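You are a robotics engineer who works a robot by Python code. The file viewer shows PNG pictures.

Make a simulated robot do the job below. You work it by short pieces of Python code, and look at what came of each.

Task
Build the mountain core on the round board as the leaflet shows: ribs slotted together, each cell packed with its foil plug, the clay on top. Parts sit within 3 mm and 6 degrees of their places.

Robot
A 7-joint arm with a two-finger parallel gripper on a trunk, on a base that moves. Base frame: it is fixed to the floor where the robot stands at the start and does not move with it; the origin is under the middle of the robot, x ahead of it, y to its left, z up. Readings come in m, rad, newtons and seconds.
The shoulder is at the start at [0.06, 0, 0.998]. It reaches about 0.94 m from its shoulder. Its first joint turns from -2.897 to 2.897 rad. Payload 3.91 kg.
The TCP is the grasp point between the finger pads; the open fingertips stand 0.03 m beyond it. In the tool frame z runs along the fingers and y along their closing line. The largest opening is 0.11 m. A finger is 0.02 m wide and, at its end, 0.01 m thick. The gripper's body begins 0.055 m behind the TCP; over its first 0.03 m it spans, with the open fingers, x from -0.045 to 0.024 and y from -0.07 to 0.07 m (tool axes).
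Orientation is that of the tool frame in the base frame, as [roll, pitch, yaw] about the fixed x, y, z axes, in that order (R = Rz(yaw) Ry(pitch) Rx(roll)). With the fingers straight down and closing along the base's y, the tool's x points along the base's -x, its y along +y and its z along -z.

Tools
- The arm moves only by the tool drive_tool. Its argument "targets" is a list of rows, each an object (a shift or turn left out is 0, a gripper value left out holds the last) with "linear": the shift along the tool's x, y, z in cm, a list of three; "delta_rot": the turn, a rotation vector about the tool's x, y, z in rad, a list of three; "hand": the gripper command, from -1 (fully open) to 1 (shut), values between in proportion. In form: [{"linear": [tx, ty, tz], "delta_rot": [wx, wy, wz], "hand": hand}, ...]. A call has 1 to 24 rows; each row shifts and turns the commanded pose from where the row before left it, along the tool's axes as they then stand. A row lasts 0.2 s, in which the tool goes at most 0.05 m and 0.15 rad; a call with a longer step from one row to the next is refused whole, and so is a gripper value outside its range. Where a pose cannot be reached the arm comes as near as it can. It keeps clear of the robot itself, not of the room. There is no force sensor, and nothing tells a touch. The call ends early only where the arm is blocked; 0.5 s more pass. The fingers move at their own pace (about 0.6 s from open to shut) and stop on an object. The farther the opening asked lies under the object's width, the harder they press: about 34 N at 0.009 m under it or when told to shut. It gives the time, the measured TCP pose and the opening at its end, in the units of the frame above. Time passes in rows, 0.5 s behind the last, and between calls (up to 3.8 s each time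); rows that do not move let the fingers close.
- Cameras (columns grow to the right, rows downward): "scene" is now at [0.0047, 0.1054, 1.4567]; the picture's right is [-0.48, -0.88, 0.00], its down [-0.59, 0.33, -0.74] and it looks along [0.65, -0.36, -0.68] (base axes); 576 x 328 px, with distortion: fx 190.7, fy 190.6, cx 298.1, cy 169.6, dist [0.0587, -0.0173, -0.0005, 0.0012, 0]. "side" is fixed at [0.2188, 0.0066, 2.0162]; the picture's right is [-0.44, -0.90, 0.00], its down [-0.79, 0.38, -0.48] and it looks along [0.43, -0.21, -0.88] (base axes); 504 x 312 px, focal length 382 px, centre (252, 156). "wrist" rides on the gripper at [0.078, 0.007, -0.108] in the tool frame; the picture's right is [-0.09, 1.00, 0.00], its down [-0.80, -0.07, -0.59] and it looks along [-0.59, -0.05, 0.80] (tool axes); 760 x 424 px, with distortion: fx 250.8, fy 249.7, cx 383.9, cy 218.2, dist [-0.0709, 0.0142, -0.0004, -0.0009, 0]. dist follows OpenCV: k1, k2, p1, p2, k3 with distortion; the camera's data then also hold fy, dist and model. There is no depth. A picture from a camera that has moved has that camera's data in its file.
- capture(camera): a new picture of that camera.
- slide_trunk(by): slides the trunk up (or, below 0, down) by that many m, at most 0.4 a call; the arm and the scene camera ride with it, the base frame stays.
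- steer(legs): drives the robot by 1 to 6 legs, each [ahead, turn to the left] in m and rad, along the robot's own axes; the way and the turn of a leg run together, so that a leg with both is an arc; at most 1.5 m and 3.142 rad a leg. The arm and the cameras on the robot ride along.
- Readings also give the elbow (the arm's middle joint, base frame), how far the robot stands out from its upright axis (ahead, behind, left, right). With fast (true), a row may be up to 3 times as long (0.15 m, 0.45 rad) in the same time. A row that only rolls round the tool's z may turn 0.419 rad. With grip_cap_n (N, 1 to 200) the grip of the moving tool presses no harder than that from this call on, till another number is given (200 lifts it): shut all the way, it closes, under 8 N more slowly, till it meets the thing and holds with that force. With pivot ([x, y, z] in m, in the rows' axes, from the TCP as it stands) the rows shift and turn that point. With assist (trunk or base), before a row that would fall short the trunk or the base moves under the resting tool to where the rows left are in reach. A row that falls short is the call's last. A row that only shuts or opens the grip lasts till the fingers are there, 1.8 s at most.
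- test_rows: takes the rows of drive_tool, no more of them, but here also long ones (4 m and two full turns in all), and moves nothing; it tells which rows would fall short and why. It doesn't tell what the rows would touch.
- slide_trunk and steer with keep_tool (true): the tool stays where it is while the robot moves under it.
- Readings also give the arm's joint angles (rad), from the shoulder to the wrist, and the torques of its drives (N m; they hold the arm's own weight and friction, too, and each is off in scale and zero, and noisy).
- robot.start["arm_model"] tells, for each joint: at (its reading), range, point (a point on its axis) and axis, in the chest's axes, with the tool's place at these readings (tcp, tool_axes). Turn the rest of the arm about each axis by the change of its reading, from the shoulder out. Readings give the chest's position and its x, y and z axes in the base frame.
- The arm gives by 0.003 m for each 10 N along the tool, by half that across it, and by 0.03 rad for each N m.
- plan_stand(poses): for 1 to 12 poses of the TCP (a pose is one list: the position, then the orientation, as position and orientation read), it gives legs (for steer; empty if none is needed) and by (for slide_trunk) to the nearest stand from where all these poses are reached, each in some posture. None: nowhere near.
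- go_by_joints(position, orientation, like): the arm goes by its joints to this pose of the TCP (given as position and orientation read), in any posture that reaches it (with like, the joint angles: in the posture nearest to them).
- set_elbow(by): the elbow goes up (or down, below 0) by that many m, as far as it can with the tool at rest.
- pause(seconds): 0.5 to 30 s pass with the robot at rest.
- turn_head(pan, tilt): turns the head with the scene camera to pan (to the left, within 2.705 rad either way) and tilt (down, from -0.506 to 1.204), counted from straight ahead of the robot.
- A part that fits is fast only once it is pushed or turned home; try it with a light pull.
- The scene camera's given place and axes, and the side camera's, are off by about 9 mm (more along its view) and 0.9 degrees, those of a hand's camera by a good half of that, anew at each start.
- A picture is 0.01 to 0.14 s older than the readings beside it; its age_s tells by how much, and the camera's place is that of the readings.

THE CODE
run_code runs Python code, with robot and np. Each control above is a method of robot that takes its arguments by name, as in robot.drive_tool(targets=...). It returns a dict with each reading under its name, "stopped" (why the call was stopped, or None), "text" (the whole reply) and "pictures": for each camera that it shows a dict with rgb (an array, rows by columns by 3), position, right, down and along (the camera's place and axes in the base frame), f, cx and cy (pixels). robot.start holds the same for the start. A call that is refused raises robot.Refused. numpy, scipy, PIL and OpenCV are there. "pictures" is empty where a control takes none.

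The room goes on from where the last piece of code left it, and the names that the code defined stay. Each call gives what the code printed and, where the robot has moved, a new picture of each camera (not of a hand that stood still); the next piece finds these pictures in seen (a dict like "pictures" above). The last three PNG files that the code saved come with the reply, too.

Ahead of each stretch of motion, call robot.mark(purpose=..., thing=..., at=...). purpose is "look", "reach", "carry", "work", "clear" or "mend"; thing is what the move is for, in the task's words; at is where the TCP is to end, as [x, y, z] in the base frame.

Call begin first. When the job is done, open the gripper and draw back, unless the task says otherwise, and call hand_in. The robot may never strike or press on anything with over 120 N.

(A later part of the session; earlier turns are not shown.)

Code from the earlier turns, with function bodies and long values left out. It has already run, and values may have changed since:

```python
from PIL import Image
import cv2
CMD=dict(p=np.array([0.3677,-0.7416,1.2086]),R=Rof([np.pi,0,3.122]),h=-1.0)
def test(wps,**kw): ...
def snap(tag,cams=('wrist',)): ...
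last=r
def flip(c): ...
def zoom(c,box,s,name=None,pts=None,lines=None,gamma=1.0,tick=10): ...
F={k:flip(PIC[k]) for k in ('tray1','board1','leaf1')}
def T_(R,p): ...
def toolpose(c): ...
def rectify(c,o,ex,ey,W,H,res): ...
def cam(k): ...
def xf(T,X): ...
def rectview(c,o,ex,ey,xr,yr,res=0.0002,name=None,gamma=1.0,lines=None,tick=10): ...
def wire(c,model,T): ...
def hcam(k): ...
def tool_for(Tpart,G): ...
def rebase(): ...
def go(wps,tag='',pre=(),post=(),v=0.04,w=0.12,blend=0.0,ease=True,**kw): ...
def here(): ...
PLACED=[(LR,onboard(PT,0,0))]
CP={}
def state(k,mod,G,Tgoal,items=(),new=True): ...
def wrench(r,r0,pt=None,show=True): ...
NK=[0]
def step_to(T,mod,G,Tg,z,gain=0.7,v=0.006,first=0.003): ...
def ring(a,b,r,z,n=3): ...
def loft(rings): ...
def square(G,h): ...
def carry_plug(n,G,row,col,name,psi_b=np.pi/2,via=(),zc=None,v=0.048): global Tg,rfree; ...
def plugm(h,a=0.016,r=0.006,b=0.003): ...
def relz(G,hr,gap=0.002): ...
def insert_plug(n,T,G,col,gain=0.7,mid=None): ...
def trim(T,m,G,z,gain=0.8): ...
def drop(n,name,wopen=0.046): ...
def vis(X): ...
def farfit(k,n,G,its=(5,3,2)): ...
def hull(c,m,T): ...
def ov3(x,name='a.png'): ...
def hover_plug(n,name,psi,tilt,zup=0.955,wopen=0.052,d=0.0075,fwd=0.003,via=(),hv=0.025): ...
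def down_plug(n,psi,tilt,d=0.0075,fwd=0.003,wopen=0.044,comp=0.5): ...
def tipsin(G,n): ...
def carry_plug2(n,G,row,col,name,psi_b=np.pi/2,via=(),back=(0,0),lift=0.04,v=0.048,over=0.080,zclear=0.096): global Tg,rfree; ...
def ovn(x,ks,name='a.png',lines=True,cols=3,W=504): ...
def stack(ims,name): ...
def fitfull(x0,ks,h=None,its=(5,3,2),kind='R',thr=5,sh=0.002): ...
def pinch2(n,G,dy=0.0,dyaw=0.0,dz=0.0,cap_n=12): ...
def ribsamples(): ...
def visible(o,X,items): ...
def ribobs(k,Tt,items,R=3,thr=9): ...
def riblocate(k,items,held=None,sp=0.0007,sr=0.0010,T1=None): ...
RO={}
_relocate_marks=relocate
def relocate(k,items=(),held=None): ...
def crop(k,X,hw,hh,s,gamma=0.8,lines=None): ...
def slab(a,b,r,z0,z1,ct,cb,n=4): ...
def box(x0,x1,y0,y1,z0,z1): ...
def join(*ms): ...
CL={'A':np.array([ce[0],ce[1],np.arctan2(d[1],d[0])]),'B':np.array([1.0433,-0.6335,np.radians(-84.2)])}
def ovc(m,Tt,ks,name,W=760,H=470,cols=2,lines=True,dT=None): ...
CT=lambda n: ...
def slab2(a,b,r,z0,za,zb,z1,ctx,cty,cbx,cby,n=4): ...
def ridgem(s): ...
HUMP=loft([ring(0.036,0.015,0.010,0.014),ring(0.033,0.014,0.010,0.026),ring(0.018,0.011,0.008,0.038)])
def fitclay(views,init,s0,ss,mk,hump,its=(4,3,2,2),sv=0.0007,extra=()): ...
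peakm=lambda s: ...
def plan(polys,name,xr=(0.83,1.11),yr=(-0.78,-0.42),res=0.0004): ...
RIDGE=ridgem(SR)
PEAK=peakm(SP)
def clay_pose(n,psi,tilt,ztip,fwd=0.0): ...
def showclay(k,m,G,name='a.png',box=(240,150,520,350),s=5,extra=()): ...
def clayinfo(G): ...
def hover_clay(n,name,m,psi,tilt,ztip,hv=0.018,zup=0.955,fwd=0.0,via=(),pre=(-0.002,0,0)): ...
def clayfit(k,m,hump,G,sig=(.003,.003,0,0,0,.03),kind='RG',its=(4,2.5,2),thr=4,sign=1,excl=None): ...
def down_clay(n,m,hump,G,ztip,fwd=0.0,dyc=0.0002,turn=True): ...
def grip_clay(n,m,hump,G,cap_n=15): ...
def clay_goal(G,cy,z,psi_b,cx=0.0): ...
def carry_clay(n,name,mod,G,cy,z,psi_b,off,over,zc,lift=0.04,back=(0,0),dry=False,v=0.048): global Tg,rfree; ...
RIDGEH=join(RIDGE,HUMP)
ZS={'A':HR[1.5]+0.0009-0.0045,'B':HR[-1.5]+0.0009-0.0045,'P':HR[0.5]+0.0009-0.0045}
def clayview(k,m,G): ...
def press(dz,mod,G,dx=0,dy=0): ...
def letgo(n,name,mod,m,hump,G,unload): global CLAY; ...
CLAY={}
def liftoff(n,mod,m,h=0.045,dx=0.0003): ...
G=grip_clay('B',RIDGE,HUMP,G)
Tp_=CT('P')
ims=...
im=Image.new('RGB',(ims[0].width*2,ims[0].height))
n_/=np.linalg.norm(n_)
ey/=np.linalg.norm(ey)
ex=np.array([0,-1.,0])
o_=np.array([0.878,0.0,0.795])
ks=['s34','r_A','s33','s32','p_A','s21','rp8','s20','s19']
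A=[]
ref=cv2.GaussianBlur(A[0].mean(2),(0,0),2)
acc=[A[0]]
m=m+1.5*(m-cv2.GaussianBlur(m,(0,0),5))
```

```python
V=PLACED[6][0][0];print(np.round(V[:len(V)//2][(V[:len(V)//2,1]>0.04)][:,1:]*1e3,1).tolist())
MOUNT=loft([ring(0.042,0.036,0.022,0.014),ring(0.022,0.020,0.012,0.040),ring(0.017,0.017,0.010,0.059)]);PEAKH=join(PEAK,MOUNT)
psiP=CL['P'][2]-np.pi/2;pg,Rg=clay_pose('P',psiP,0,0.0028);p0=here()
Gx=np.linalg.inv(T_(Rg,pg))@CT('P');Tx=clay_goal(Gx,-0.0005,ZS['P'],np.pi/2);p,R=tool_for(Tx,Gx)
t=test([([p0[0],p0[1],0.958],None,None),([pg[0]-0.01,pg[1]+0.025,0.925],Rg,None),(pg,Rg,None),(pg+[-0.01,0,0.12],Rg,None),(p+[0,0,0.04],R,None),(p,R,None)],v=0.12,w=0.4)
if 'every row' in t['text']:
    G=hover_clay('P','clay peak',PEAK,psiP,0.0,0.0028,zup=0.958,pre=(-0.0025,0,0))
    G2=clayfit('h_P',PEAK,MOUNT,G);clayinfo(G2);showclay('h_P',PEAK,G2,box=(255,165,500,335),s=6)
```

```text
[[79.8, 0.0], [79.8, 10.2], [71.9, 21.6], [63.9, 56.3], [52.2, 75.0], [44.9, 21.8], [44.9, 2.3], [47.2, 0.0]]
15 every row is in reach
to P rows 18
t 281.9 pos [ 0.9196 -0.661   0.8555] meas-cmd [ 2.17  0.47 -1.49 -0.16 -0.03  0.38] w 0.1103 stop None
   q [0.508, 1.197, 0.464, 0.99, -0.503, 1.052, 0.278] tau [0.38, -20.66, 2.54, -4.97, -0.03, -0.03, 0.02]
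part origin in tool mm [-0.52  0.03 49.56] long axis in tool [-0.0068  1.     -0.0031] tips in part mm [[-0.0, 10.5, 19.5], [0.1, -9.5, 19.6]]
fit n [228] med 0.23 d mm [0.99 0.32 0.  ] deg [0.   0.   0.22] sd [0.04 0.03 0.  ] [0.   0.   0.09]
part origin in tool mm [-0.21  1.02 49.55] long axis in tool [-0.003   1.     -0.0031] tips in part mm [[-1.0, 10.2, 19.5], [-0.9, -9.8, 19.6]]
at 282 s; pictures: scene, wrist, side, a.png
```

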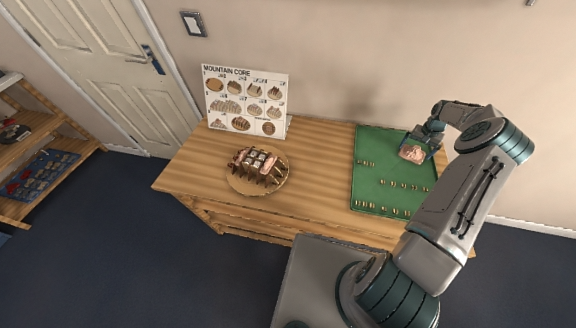

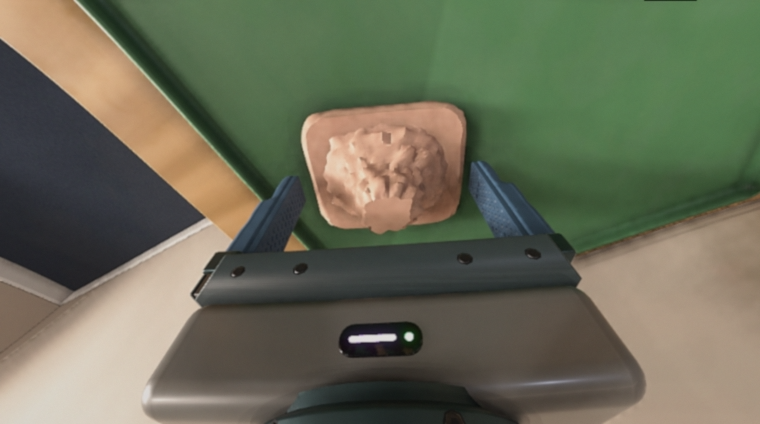

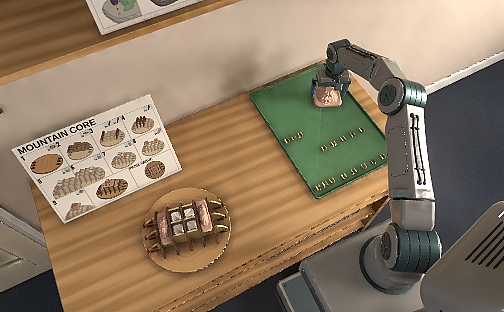

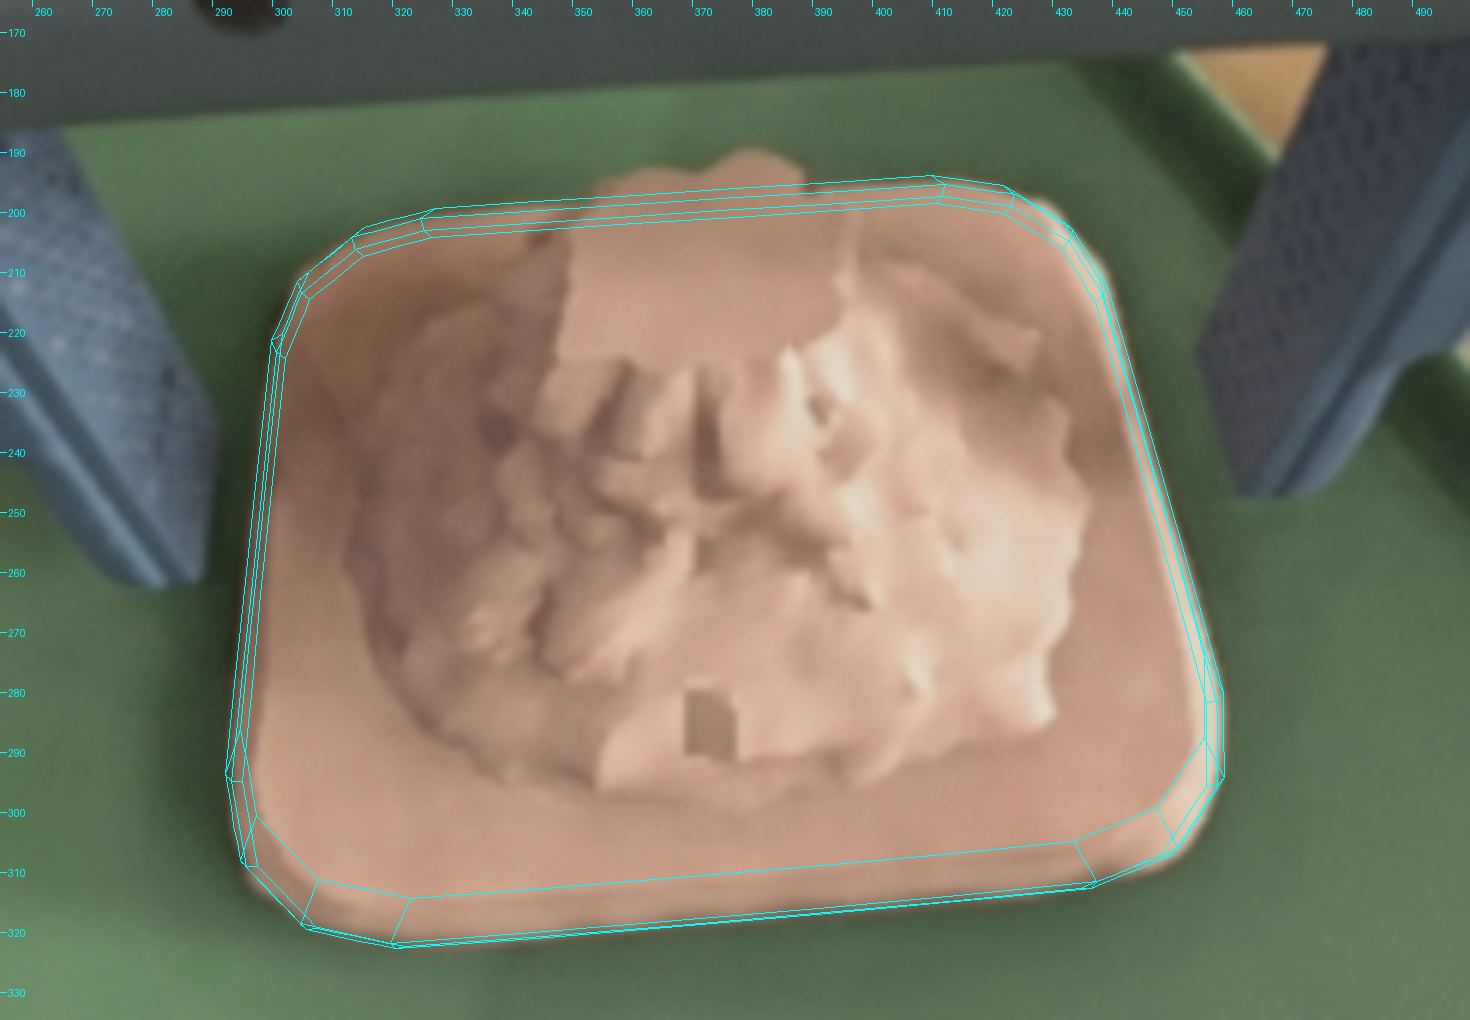

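```python
r0=last
G=down_clay('P',PEAK,MOUNT,G2,0.0044,dyc=0.0);wrench(last,r0,here());showclay('d_P',PEAK,G,box=(255,165,500,335),s=6)
```

```text
shift mm [  0.6   0.9 -15.2] turn -0.17
down rows 4
t 283.1 pos [ 0.9186 -0.6612  0.8411] meas-cmd [ 0.64 -0.35 -0.83 -0.1   0.12  0.05] w 0.1103 stop None
   q [0.515, 1.222, 0.485, 0.986, -0.534, 1.044, 0.3] tau [0.39, -20.32, 2.77, -5.01, 0.08, -0.02, 0.0]
part origin in tool mm [-0.23  0.72 35.31] long axis in tool [ 0.0063  1.     -0.0026] tips in part mm [[-0.6, 10.2, 5.3], [-0.8, -9.8, 5.3]]
fit n [202] med 0.24 d mm [-0.69 -0.37  0.  ] deg [ 0.    0.   -0.13] sd [0.05 0.03 0.  ] [0.   0.   0.08]
part origin in tool mm [-0.6   0.04 35.31] long axis in tool [ 0.0041  1.     -0.0026] tips in part mm [[0.0, 10.6, 5.3], [-0.1, -9.4, 5.3]]
force on tool (board axes) [-0.03 -0.11  0.22 -0.1  -0.02 -0.01]
at 283 s; pictures: scene, wrist, side, a.png
```

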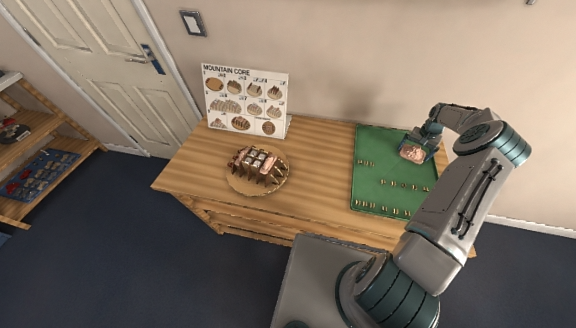

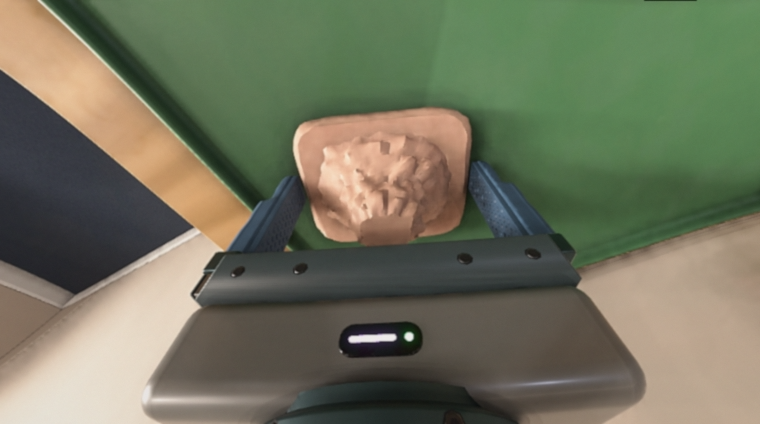

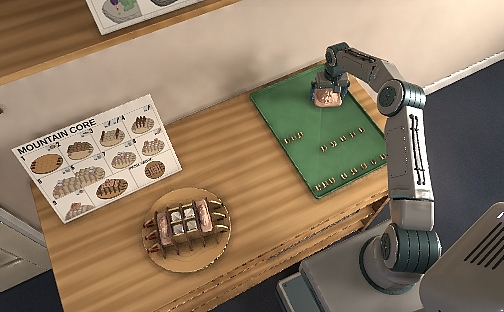

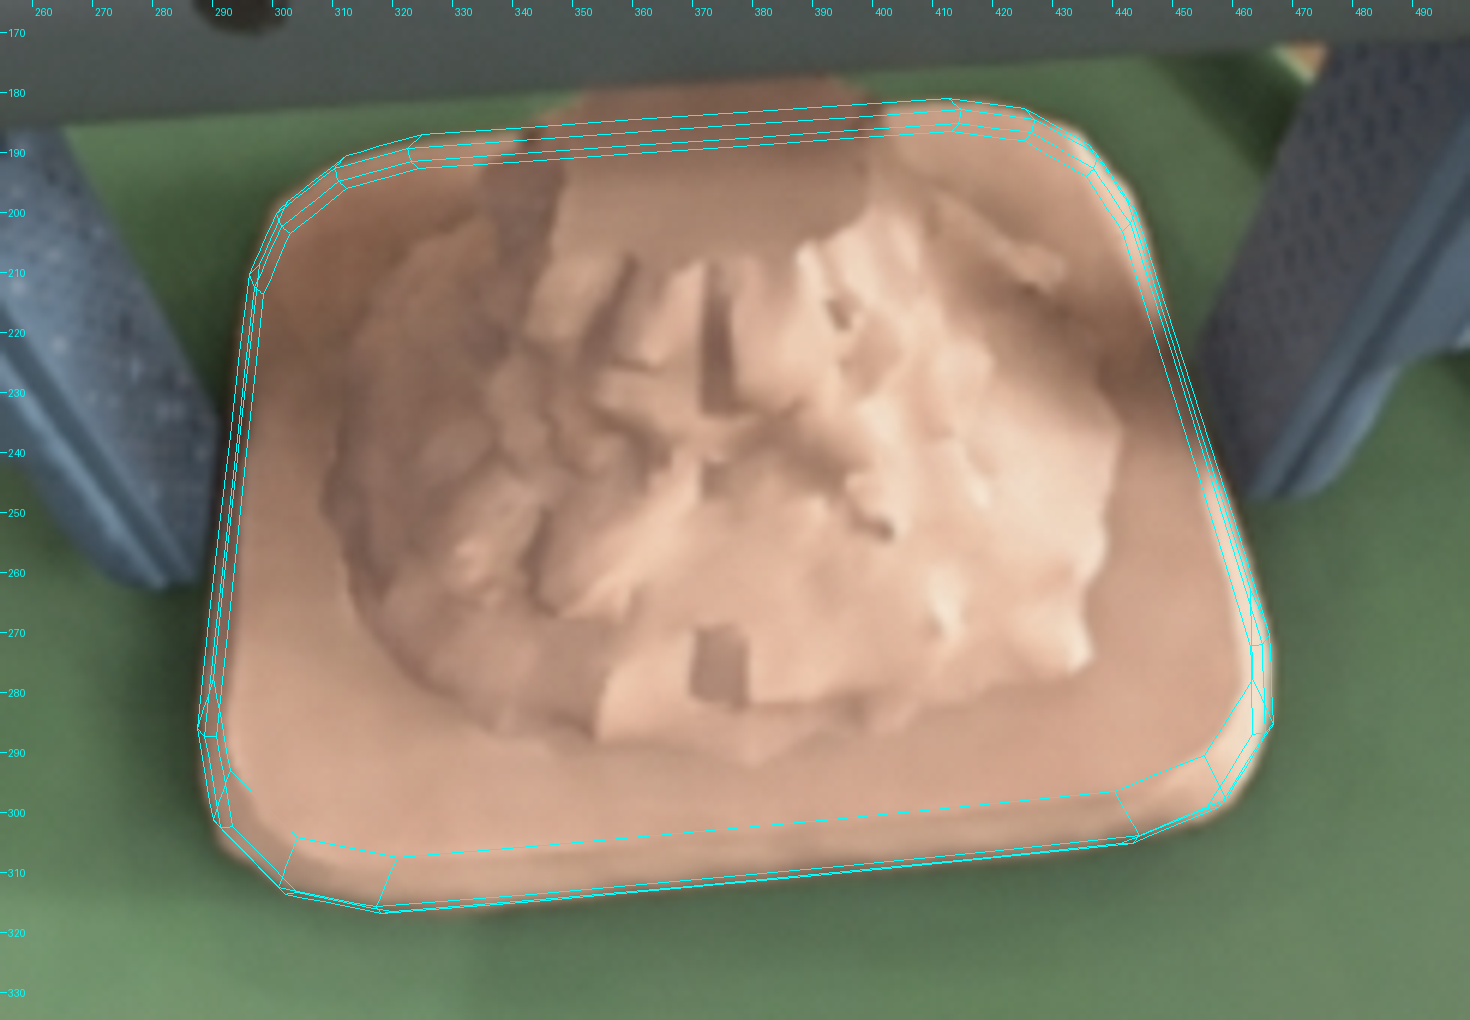

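```python
G3=clayfit('d_P',PEAK,MOUNT,G,sig=(.003,.003,.003,0,0,.03),its=(2,2));clayinfo(G3)
zt=0.5*(G[2,3]+G3[2,3])-0.030;dz=float(np.clip(zt-0.0039,0,0.002));print('sink',dz)
rebase();go([(CMD['p']-[0,0,dz],None,None)],'pinch',v=0.01,ease=False,post=(-1.0,1.0),grip_cap_n=20,contact=True)
k='g_P';F[k]=flip(snap(k));G=np.linalg.inv(toolpose(F[k]))@toolpose(F['d_P'])@G;clayinfo(G)
G=clayfit(k,PEAK,MOUNT,G,its=(2.5,2));clayinfo(G);G3=clayfit(k,PEAK,MOUNT,G,sig=(.003,.003,.003,0,0,.03),its=(2,2));clayinfo(G3);showclay(k,PEAK,G,box=(255,165,500,335),s=6)
```

```text
fit n [201] med 0.25 d mm [0.01 0.12 0.51] deg [0. 0. 0.] sd [0.05 0.04 0.12] [0.   0.   0.08]
part origin in tool mm [-0.48  0.04 34.8 ] long axis in tool [ 0.0041  1.     -0.0026] tips in part mm [[0.0, 10.5, 4.8], [-0.1, -9.5, 4.8]]
sink 0.0011564366935065138
pinch rows 3
t 284.1 pos [ 0.9188 -0.6612  0.8409] meas-cmd [ 1.18 -0.51  0.47 -0.12  0.02  0.03] w 0.1076 stop None
   q [0.515, 1.222, 0.485, 0.984, -0.534, 1.042, 0.3] tau [0.59, -20.19, 2.66, -4.53, 0.05, -0.07, -0.05]
part origin in tool mm [-0.11 -0.06 35.35] long axis in tool [ 0.0044  1.     -0.0022] tips in part mm [[0.1, 10.1, 5.3], [0.0, -9.9, 5.4]]
fit n [195] med 0.3 d mm [-0.06 -0.34  0.  ] deg [ 0.    0.   -0.04] sd [0.06 0.03 0.  ] [0.   0.   0.08]
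part origin in tool mm [-0.45 -0.11 35.35] long axis in tool [ 0.0037  1.     -0.0022] tips in part mm [[0.2, 10.5, 5.3], [0.1, -9.5, 5.4]]
fit n [199] med 0.27 d mm [0.02 0.18 0.76] deg [0. 0. 0.] sd [0.05 0.04 0.13] [0.   0.   0.08]
part origin in tool mm [-0.27 -0.1  34.59] long axis in tool [ 0.0038  1.     -0.0022] tips in part mm [[0.1, 10.3, 4.6], [0.1, -9.7, 4.6]]
at 284 s; pictures: scene, wrist, side, a.png
```

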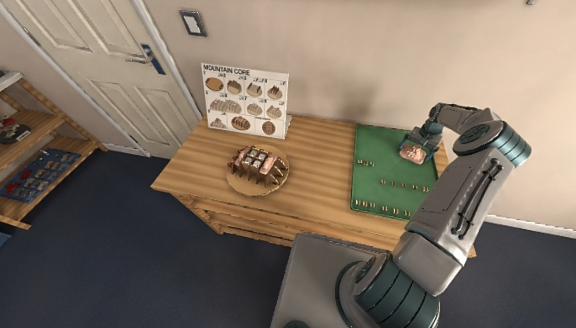

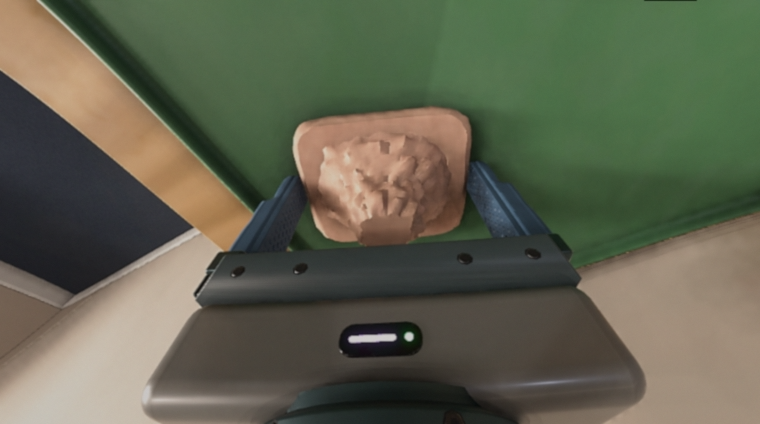

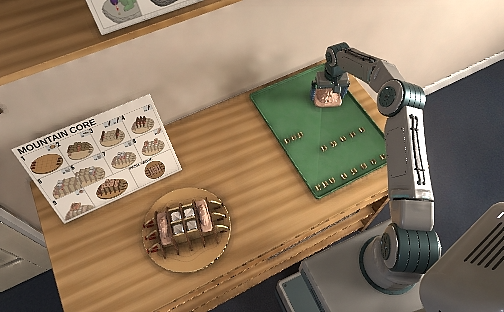

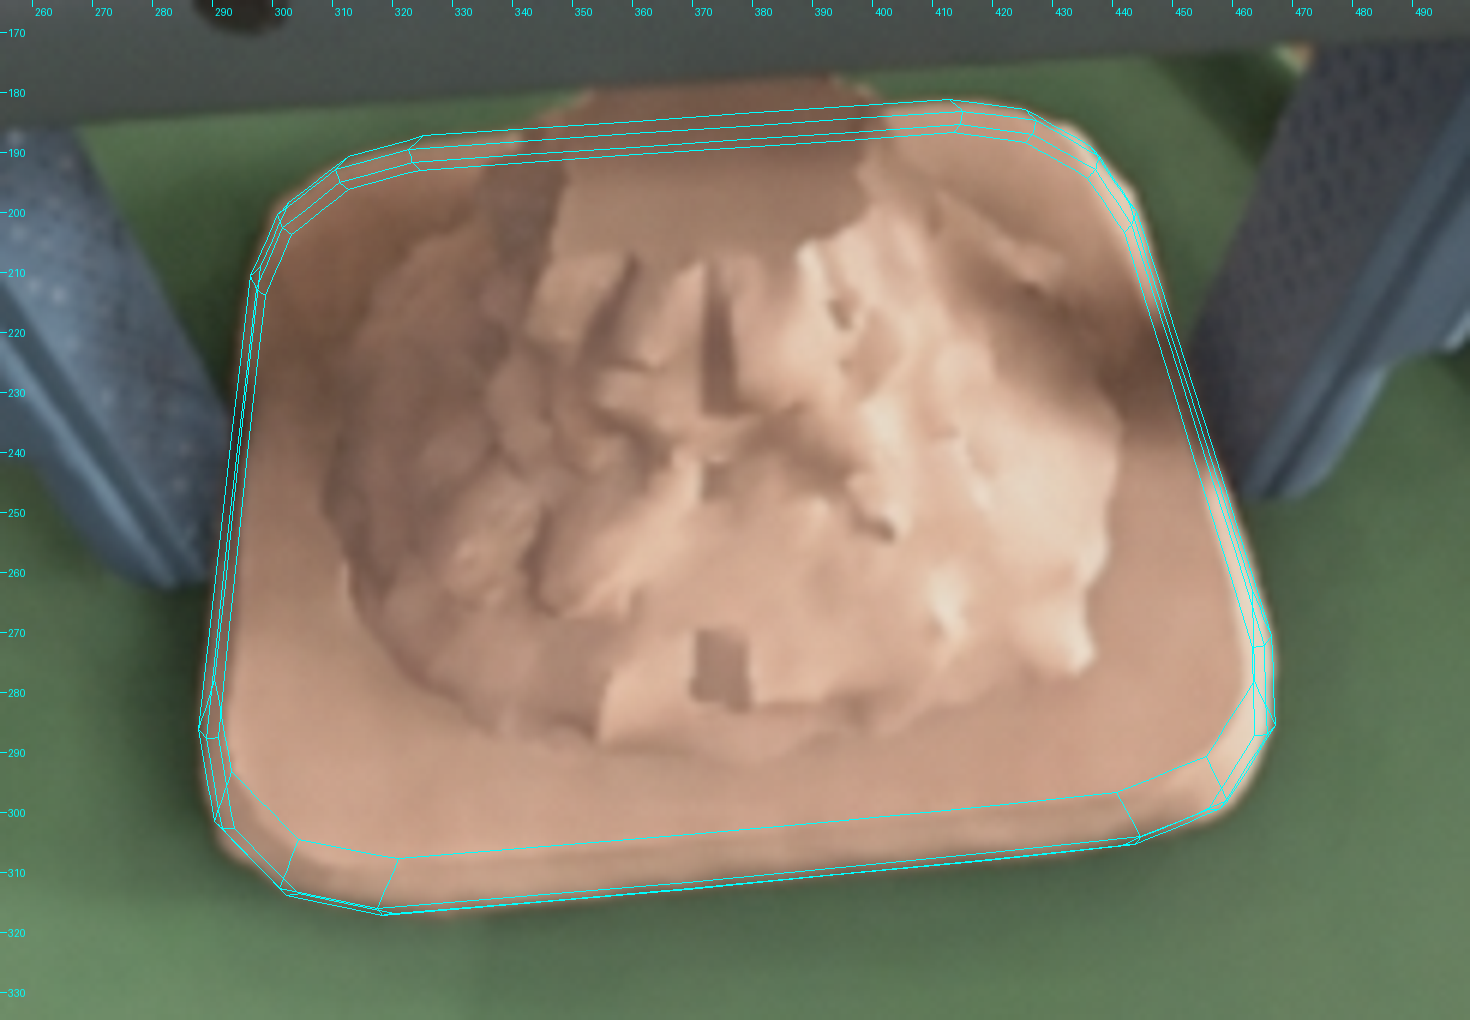

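```python
G[:3,3]=0.5*(G[:3,3]+G3[:3,3])
Tg=clay_goal(G,-0.0006,ZS['P'],np.pi/2);robot.mark(purpose='carry',thing='clay peak',at=[float(a) for a in tool_for(Tg,G)[0]])
r0=last;rebase();go([(CMD['p']+[0,0,0.02],None,None)],'lift',v=0.012)
k='l_P';F[k]=flip(snap(k));G3=clayfit(k,PEAK,MOUNT,G,sig=(.003,.003,.003,.02,.02,.03),its=(2.5,2));clayinfo(G3);showclay(k,PEAK,G,box=(255,165,500,335),s=6);wrench(last,r0,here())
```

```text
lift rows 3
t 285.1 pos [ 0.9205 -0.6613  0.8601] meas-cmd [ 2.07 -0.41 -0.4  -0.05  0.03  0.02] w 0.1075 stop None
   q [0.518, 1.19, 0.489, 0.993, -0.522, 1.065, 0.297] tau [0.5, -21.01, 3.23, -5.52, 0.05, 0.11, -0.05]
fit n [198] med 0.23 d mm [ 0.03 -0.    0.32] deg [-0.44  0.01  0.06] sd [0.07 0.08 0.13] [0.22 0.29 0.09]
part origin in tool mm [-0.36 -0.08 34.65] long axis in tool [ 0.0048  1.     -0.0019] tips in part mm [[0.1, 10.3, 4.7], [0.0, -9.7, 4.6]]
force on tool (board axes) [ 0.04 -0.11 -2.11  0.02 -0.14 -0.  ]
at 285 s; pictures: scene, wrist, side, a.png
```

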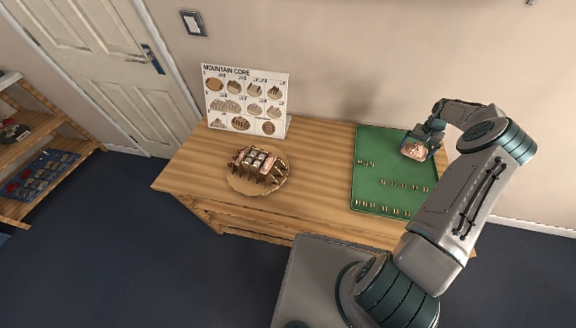

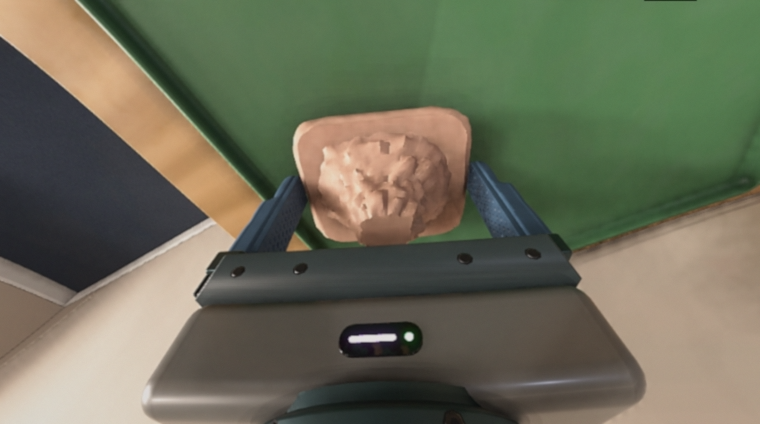

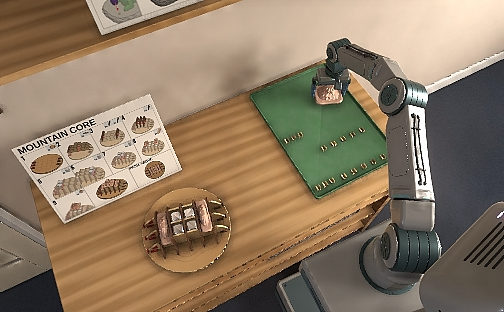

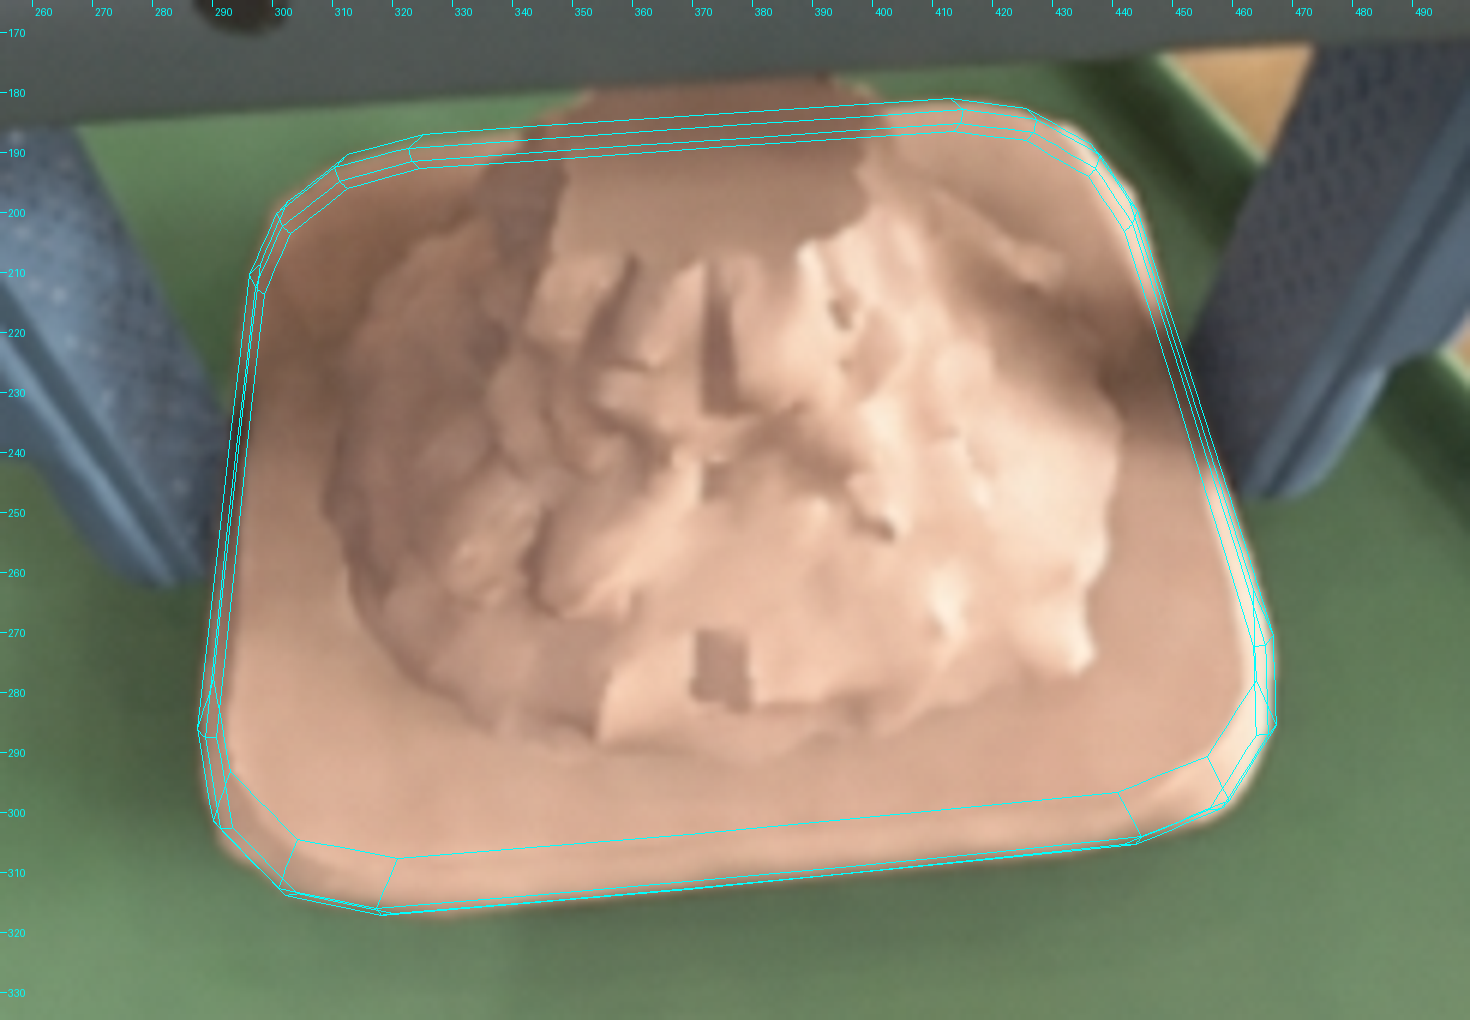

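```python
args=('P','clay peak',PEAKH,G,-0.0006,ZS['P'],np.pi/2,(-0.0008,-0.0005,0),0.012,0.962)
t=carry_clay(*args,lift=0.03,back=(-0.02,0.04),dry=True,v=0.042)
if 'every row' in t['text']:
    T=carry_clay(*args,lift=0.03,back=(-0.02,0.04),v=0.042);k='p_P'
    showclay(k,PEAK,G,box=(255,165,500,335),s=6);zoom(hcam(k),(200,165,560,424),4,'b.png',lines=sum([wire(cam(k),*p) for p in PLACED[:8]],[])+wire(cam(k),RIDGE,CLAY['B']),pts=list(RO[k])+[p for *_,p in CP[k]])
```

```text
8 every row is in reach
carry rows 23
t 290.1 pos [0.6652 0.0221 0.9361] meas-cmd [ 0.45 -0.15  0.87  0.28 -0.2  -0.11] w 0.1075 stop None
   q [-0.405, 1.021, 0.873, 1.398, -0.826, 1.098, -0.002] tau [0.55, -18.36, 4.96, -4.35, -0.06, -0.03, 0.01]
locate n 0 103 med px 0.21 shift [-0.87  0.4  -0.56  0.01  0.    0.01]
p_P ribs n 35 med px 0.97 shift [-0.06 -0.34 -0.41  0.   -0.   -0.  ]
part - goal (mm, deg; board axes) [-0.17 -0.32 12.46  0.33 -0.16 -0.13]
at 290 s; pictures: scene, wrist, side, a.png, b.png
```

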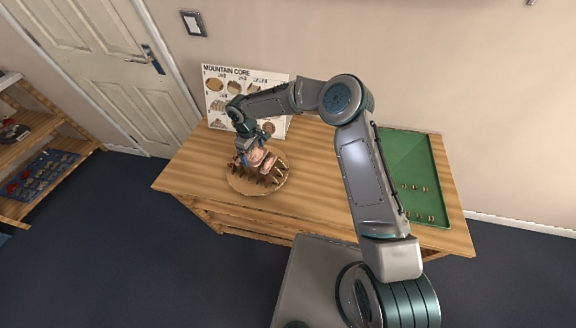

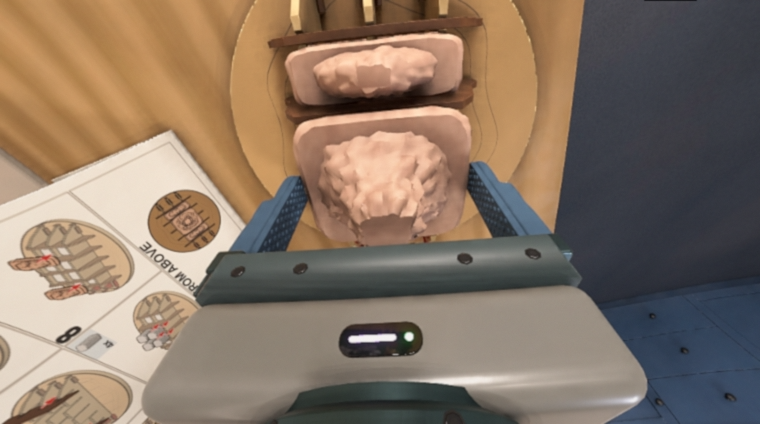

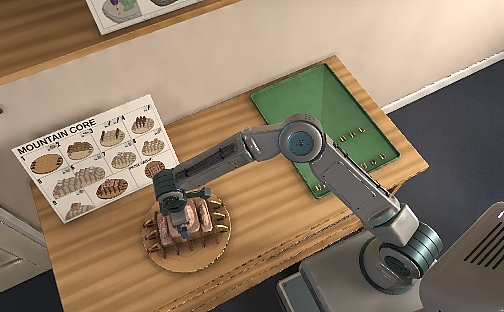

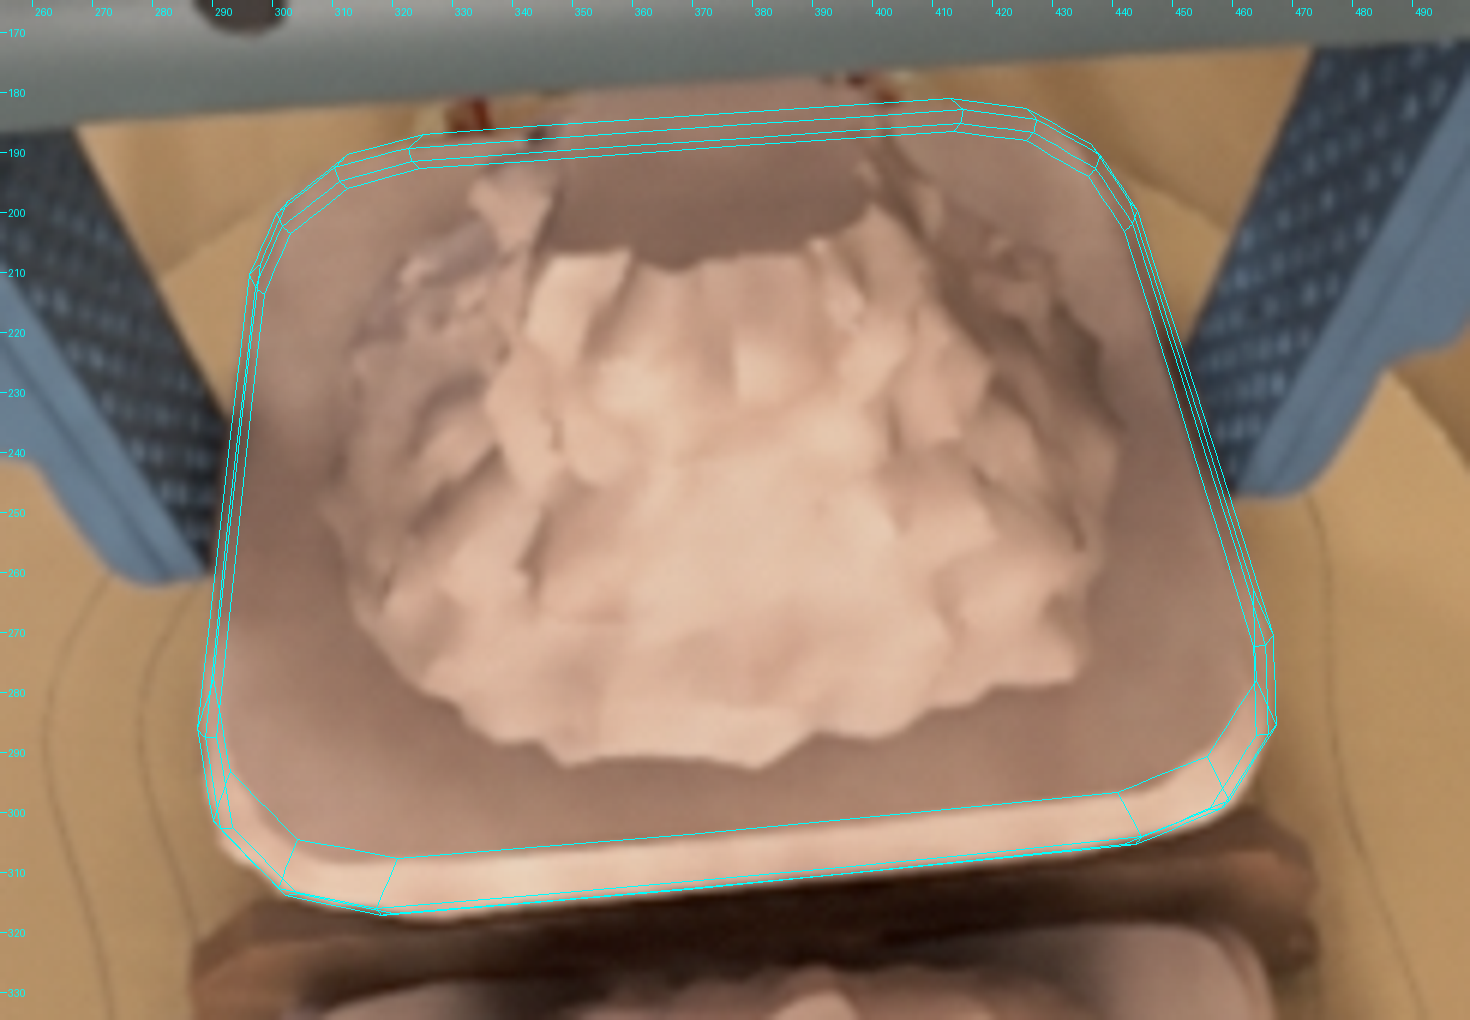

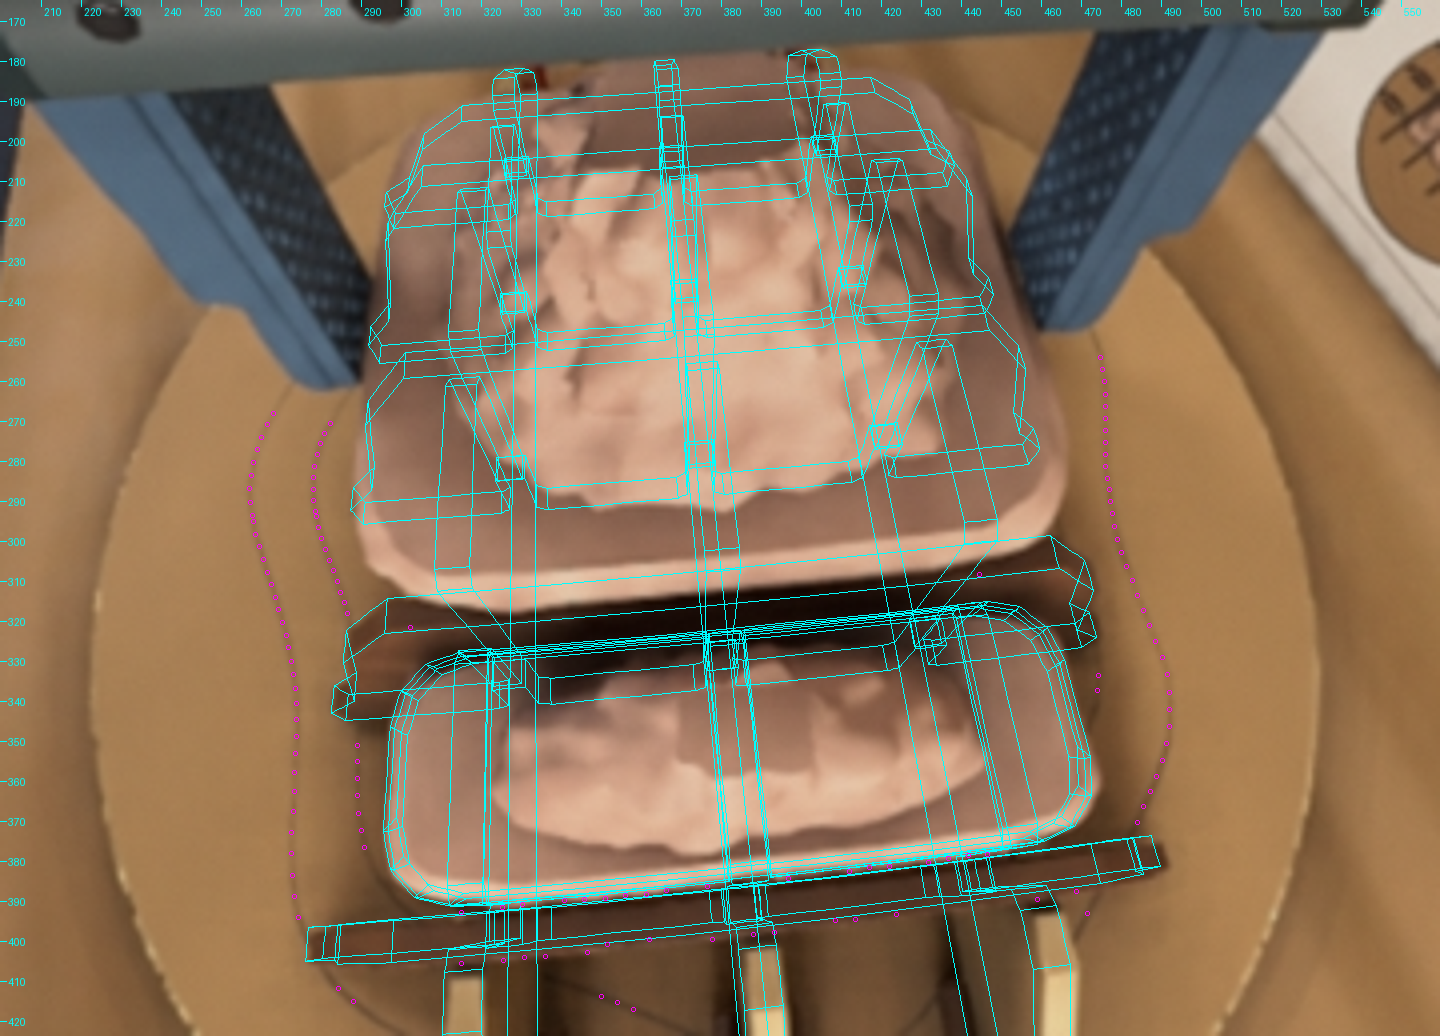

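```python
relocate=_relocate_marks
T=state('p_P',PEAKH,G,Tg,PLACED,new=False)
T,e,w=step_to(T,PEAKH,G,Tg,0.0048,gain=0.5,v=0.005,first=0.003);k='s%d'%NK[0]
zoom(hcam(k),(250,230,510,424),6,'a.png',lines=sum([wire(cam(k),*p) for p in PLACED[4:8]],[])+wire(cam(k),RIDGE,CLAY['B'])+[(l,(255,255,0)) for l in wire(hcam(k),PEAK,G)],gamma=0.7)
```

```text
locate n 0 103 med px 0.21 shift [-0.87  0.4  -0.56  0.01  0.    0.01]
part - goal (mm, deg; board axes) [-0.63 -0.01 12.38  0.33 -0.16 -0.12]
down rows 3
t 291.0 pos [0.6658 0.0222 0.927 ] meas-cmd [ 0.82 -0.27 -0.48  0.31  0.2  -0.17] w 0.1075 stop None
   q [-0.407, 1.037, 0.867, 1.391, -0.826, 1.094, -0.009] tau [0.06, -18.56, 5.41, -4.37, -0.04, 0.09, 0.01]
locate n 0 97 med px 0.26 shift [ 0.36  0.1  -0.08  0.01 -0.01 -0.02]
part - goal (mm, deg; board axes) [ 0.61 -0.42  3.87  0.11  0.29 -0.1 ]
force on tool (board axes) [ 0.67  0.01 -0.8   0.1   0.11 -0.01]
at 291 s; pictures: scene, wrist, side, a.png
```

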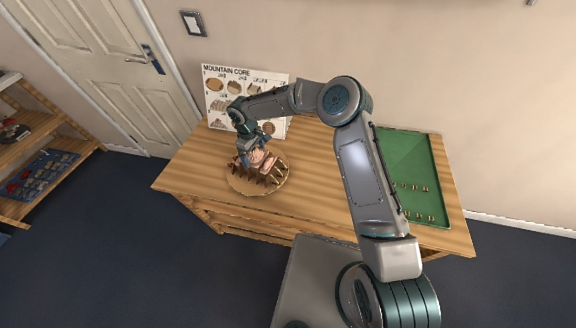

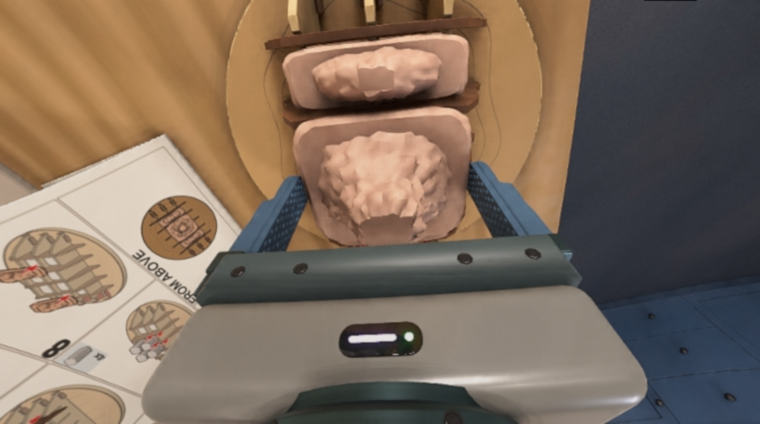

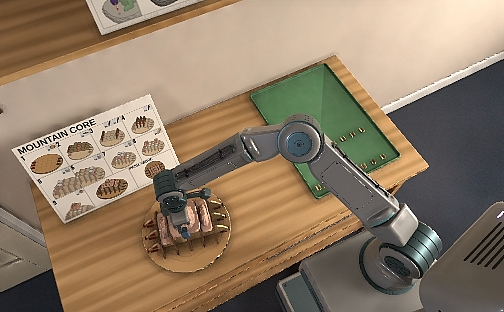

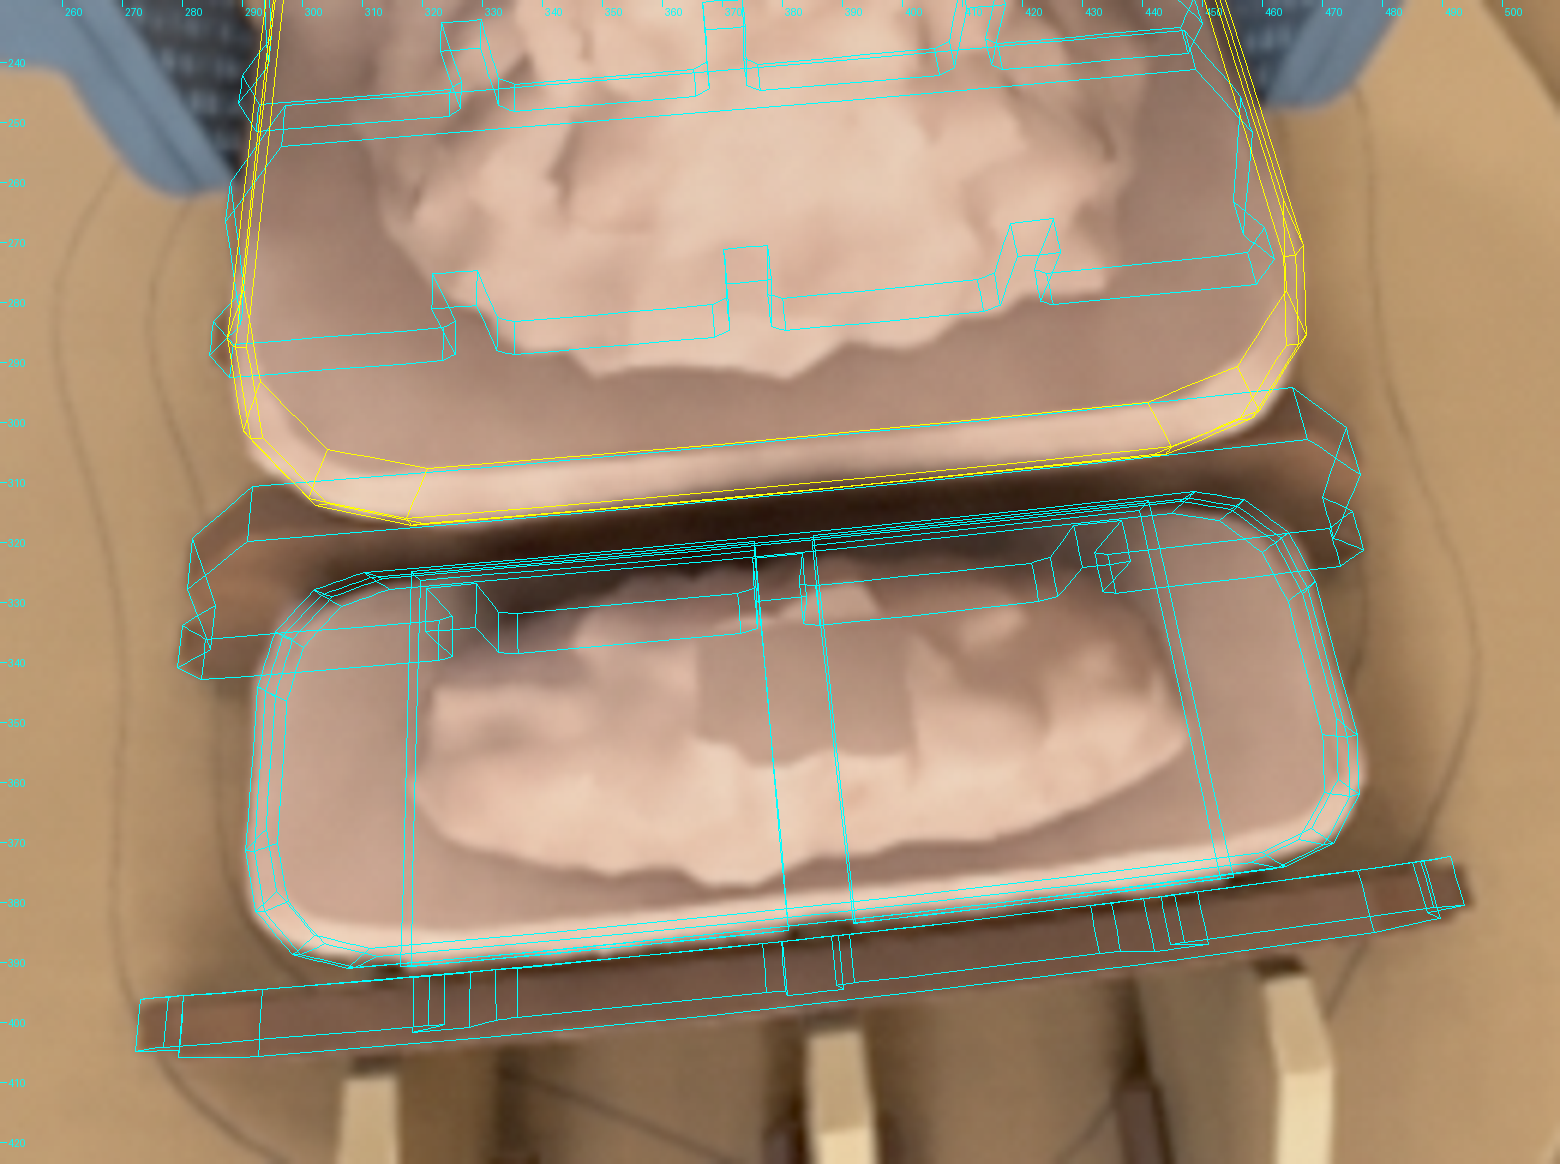

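```python
robot.mark(purpose='work',thing='clay peak',at=[float(a) for a in tool_for(Tg,G)[0]])
T,e,w=step_to(T,PEAKH,G,Tg,-0.004,gain=0.8,v=0.0025,first=0.0008);k='s%d'%NK[0]
G3=clayfit(k,PEAK,MOUNT,G,sig=(.002,.002,.002,.02,.02,.02),its=(2,2),kind='B',thr=8);clayinfo(G3)
zoom(hcam(k),(250,165,510,360),6,'a.png',lines=sum([wire(cam(k),*p) for p in PLACED[7:8]],[])+[(l,(255,255,0)) for l in wire(hcam(k),PEAK,G)],gamma=0.7)
```

```text
down rows 5
t 292.2 pos [0.6654 0.0221 0.9223] meas-cmd [ 0.96 -0.61  2.8   0.19  0.16  0.16] w 0.1075 stop None
   q [-0.415, 1.044, 0.859, 1.388, -0.833, 1.091, -0.01] tau [-0.29, -15.27, 3.87, -3.07, 0.0, -0.24, 0.01]
locate n 0 95 med px 0.22 shift [-0.73 -0.02  0.43  0.    0.    0.  ]
part - goal (mm, deg; board axes) [-0.44  0.07  0.08 -0.08  0.    0.34]
force on tool (board axes) [ 0.62 -1.12  5.95  0.05  0.08 -0.  ]
fit n [159] med 0.36 d mm [-0.01 -0.13 -0.09] deg [-0.25 -0.87  0.11] sd [0.08 0.08 0.15] [0.22 0.28 0.1 ]
part origin in tool mm [-0.49 -0.11 35.06] long axis in tool [ 0.0057  0.9998 -0.0174] tips in part mm [[0.3, 10.5, 5.1], [0.1, -9.5, 5.0]]
at 292 s; pictures: scene, wrist, side, a.png
```

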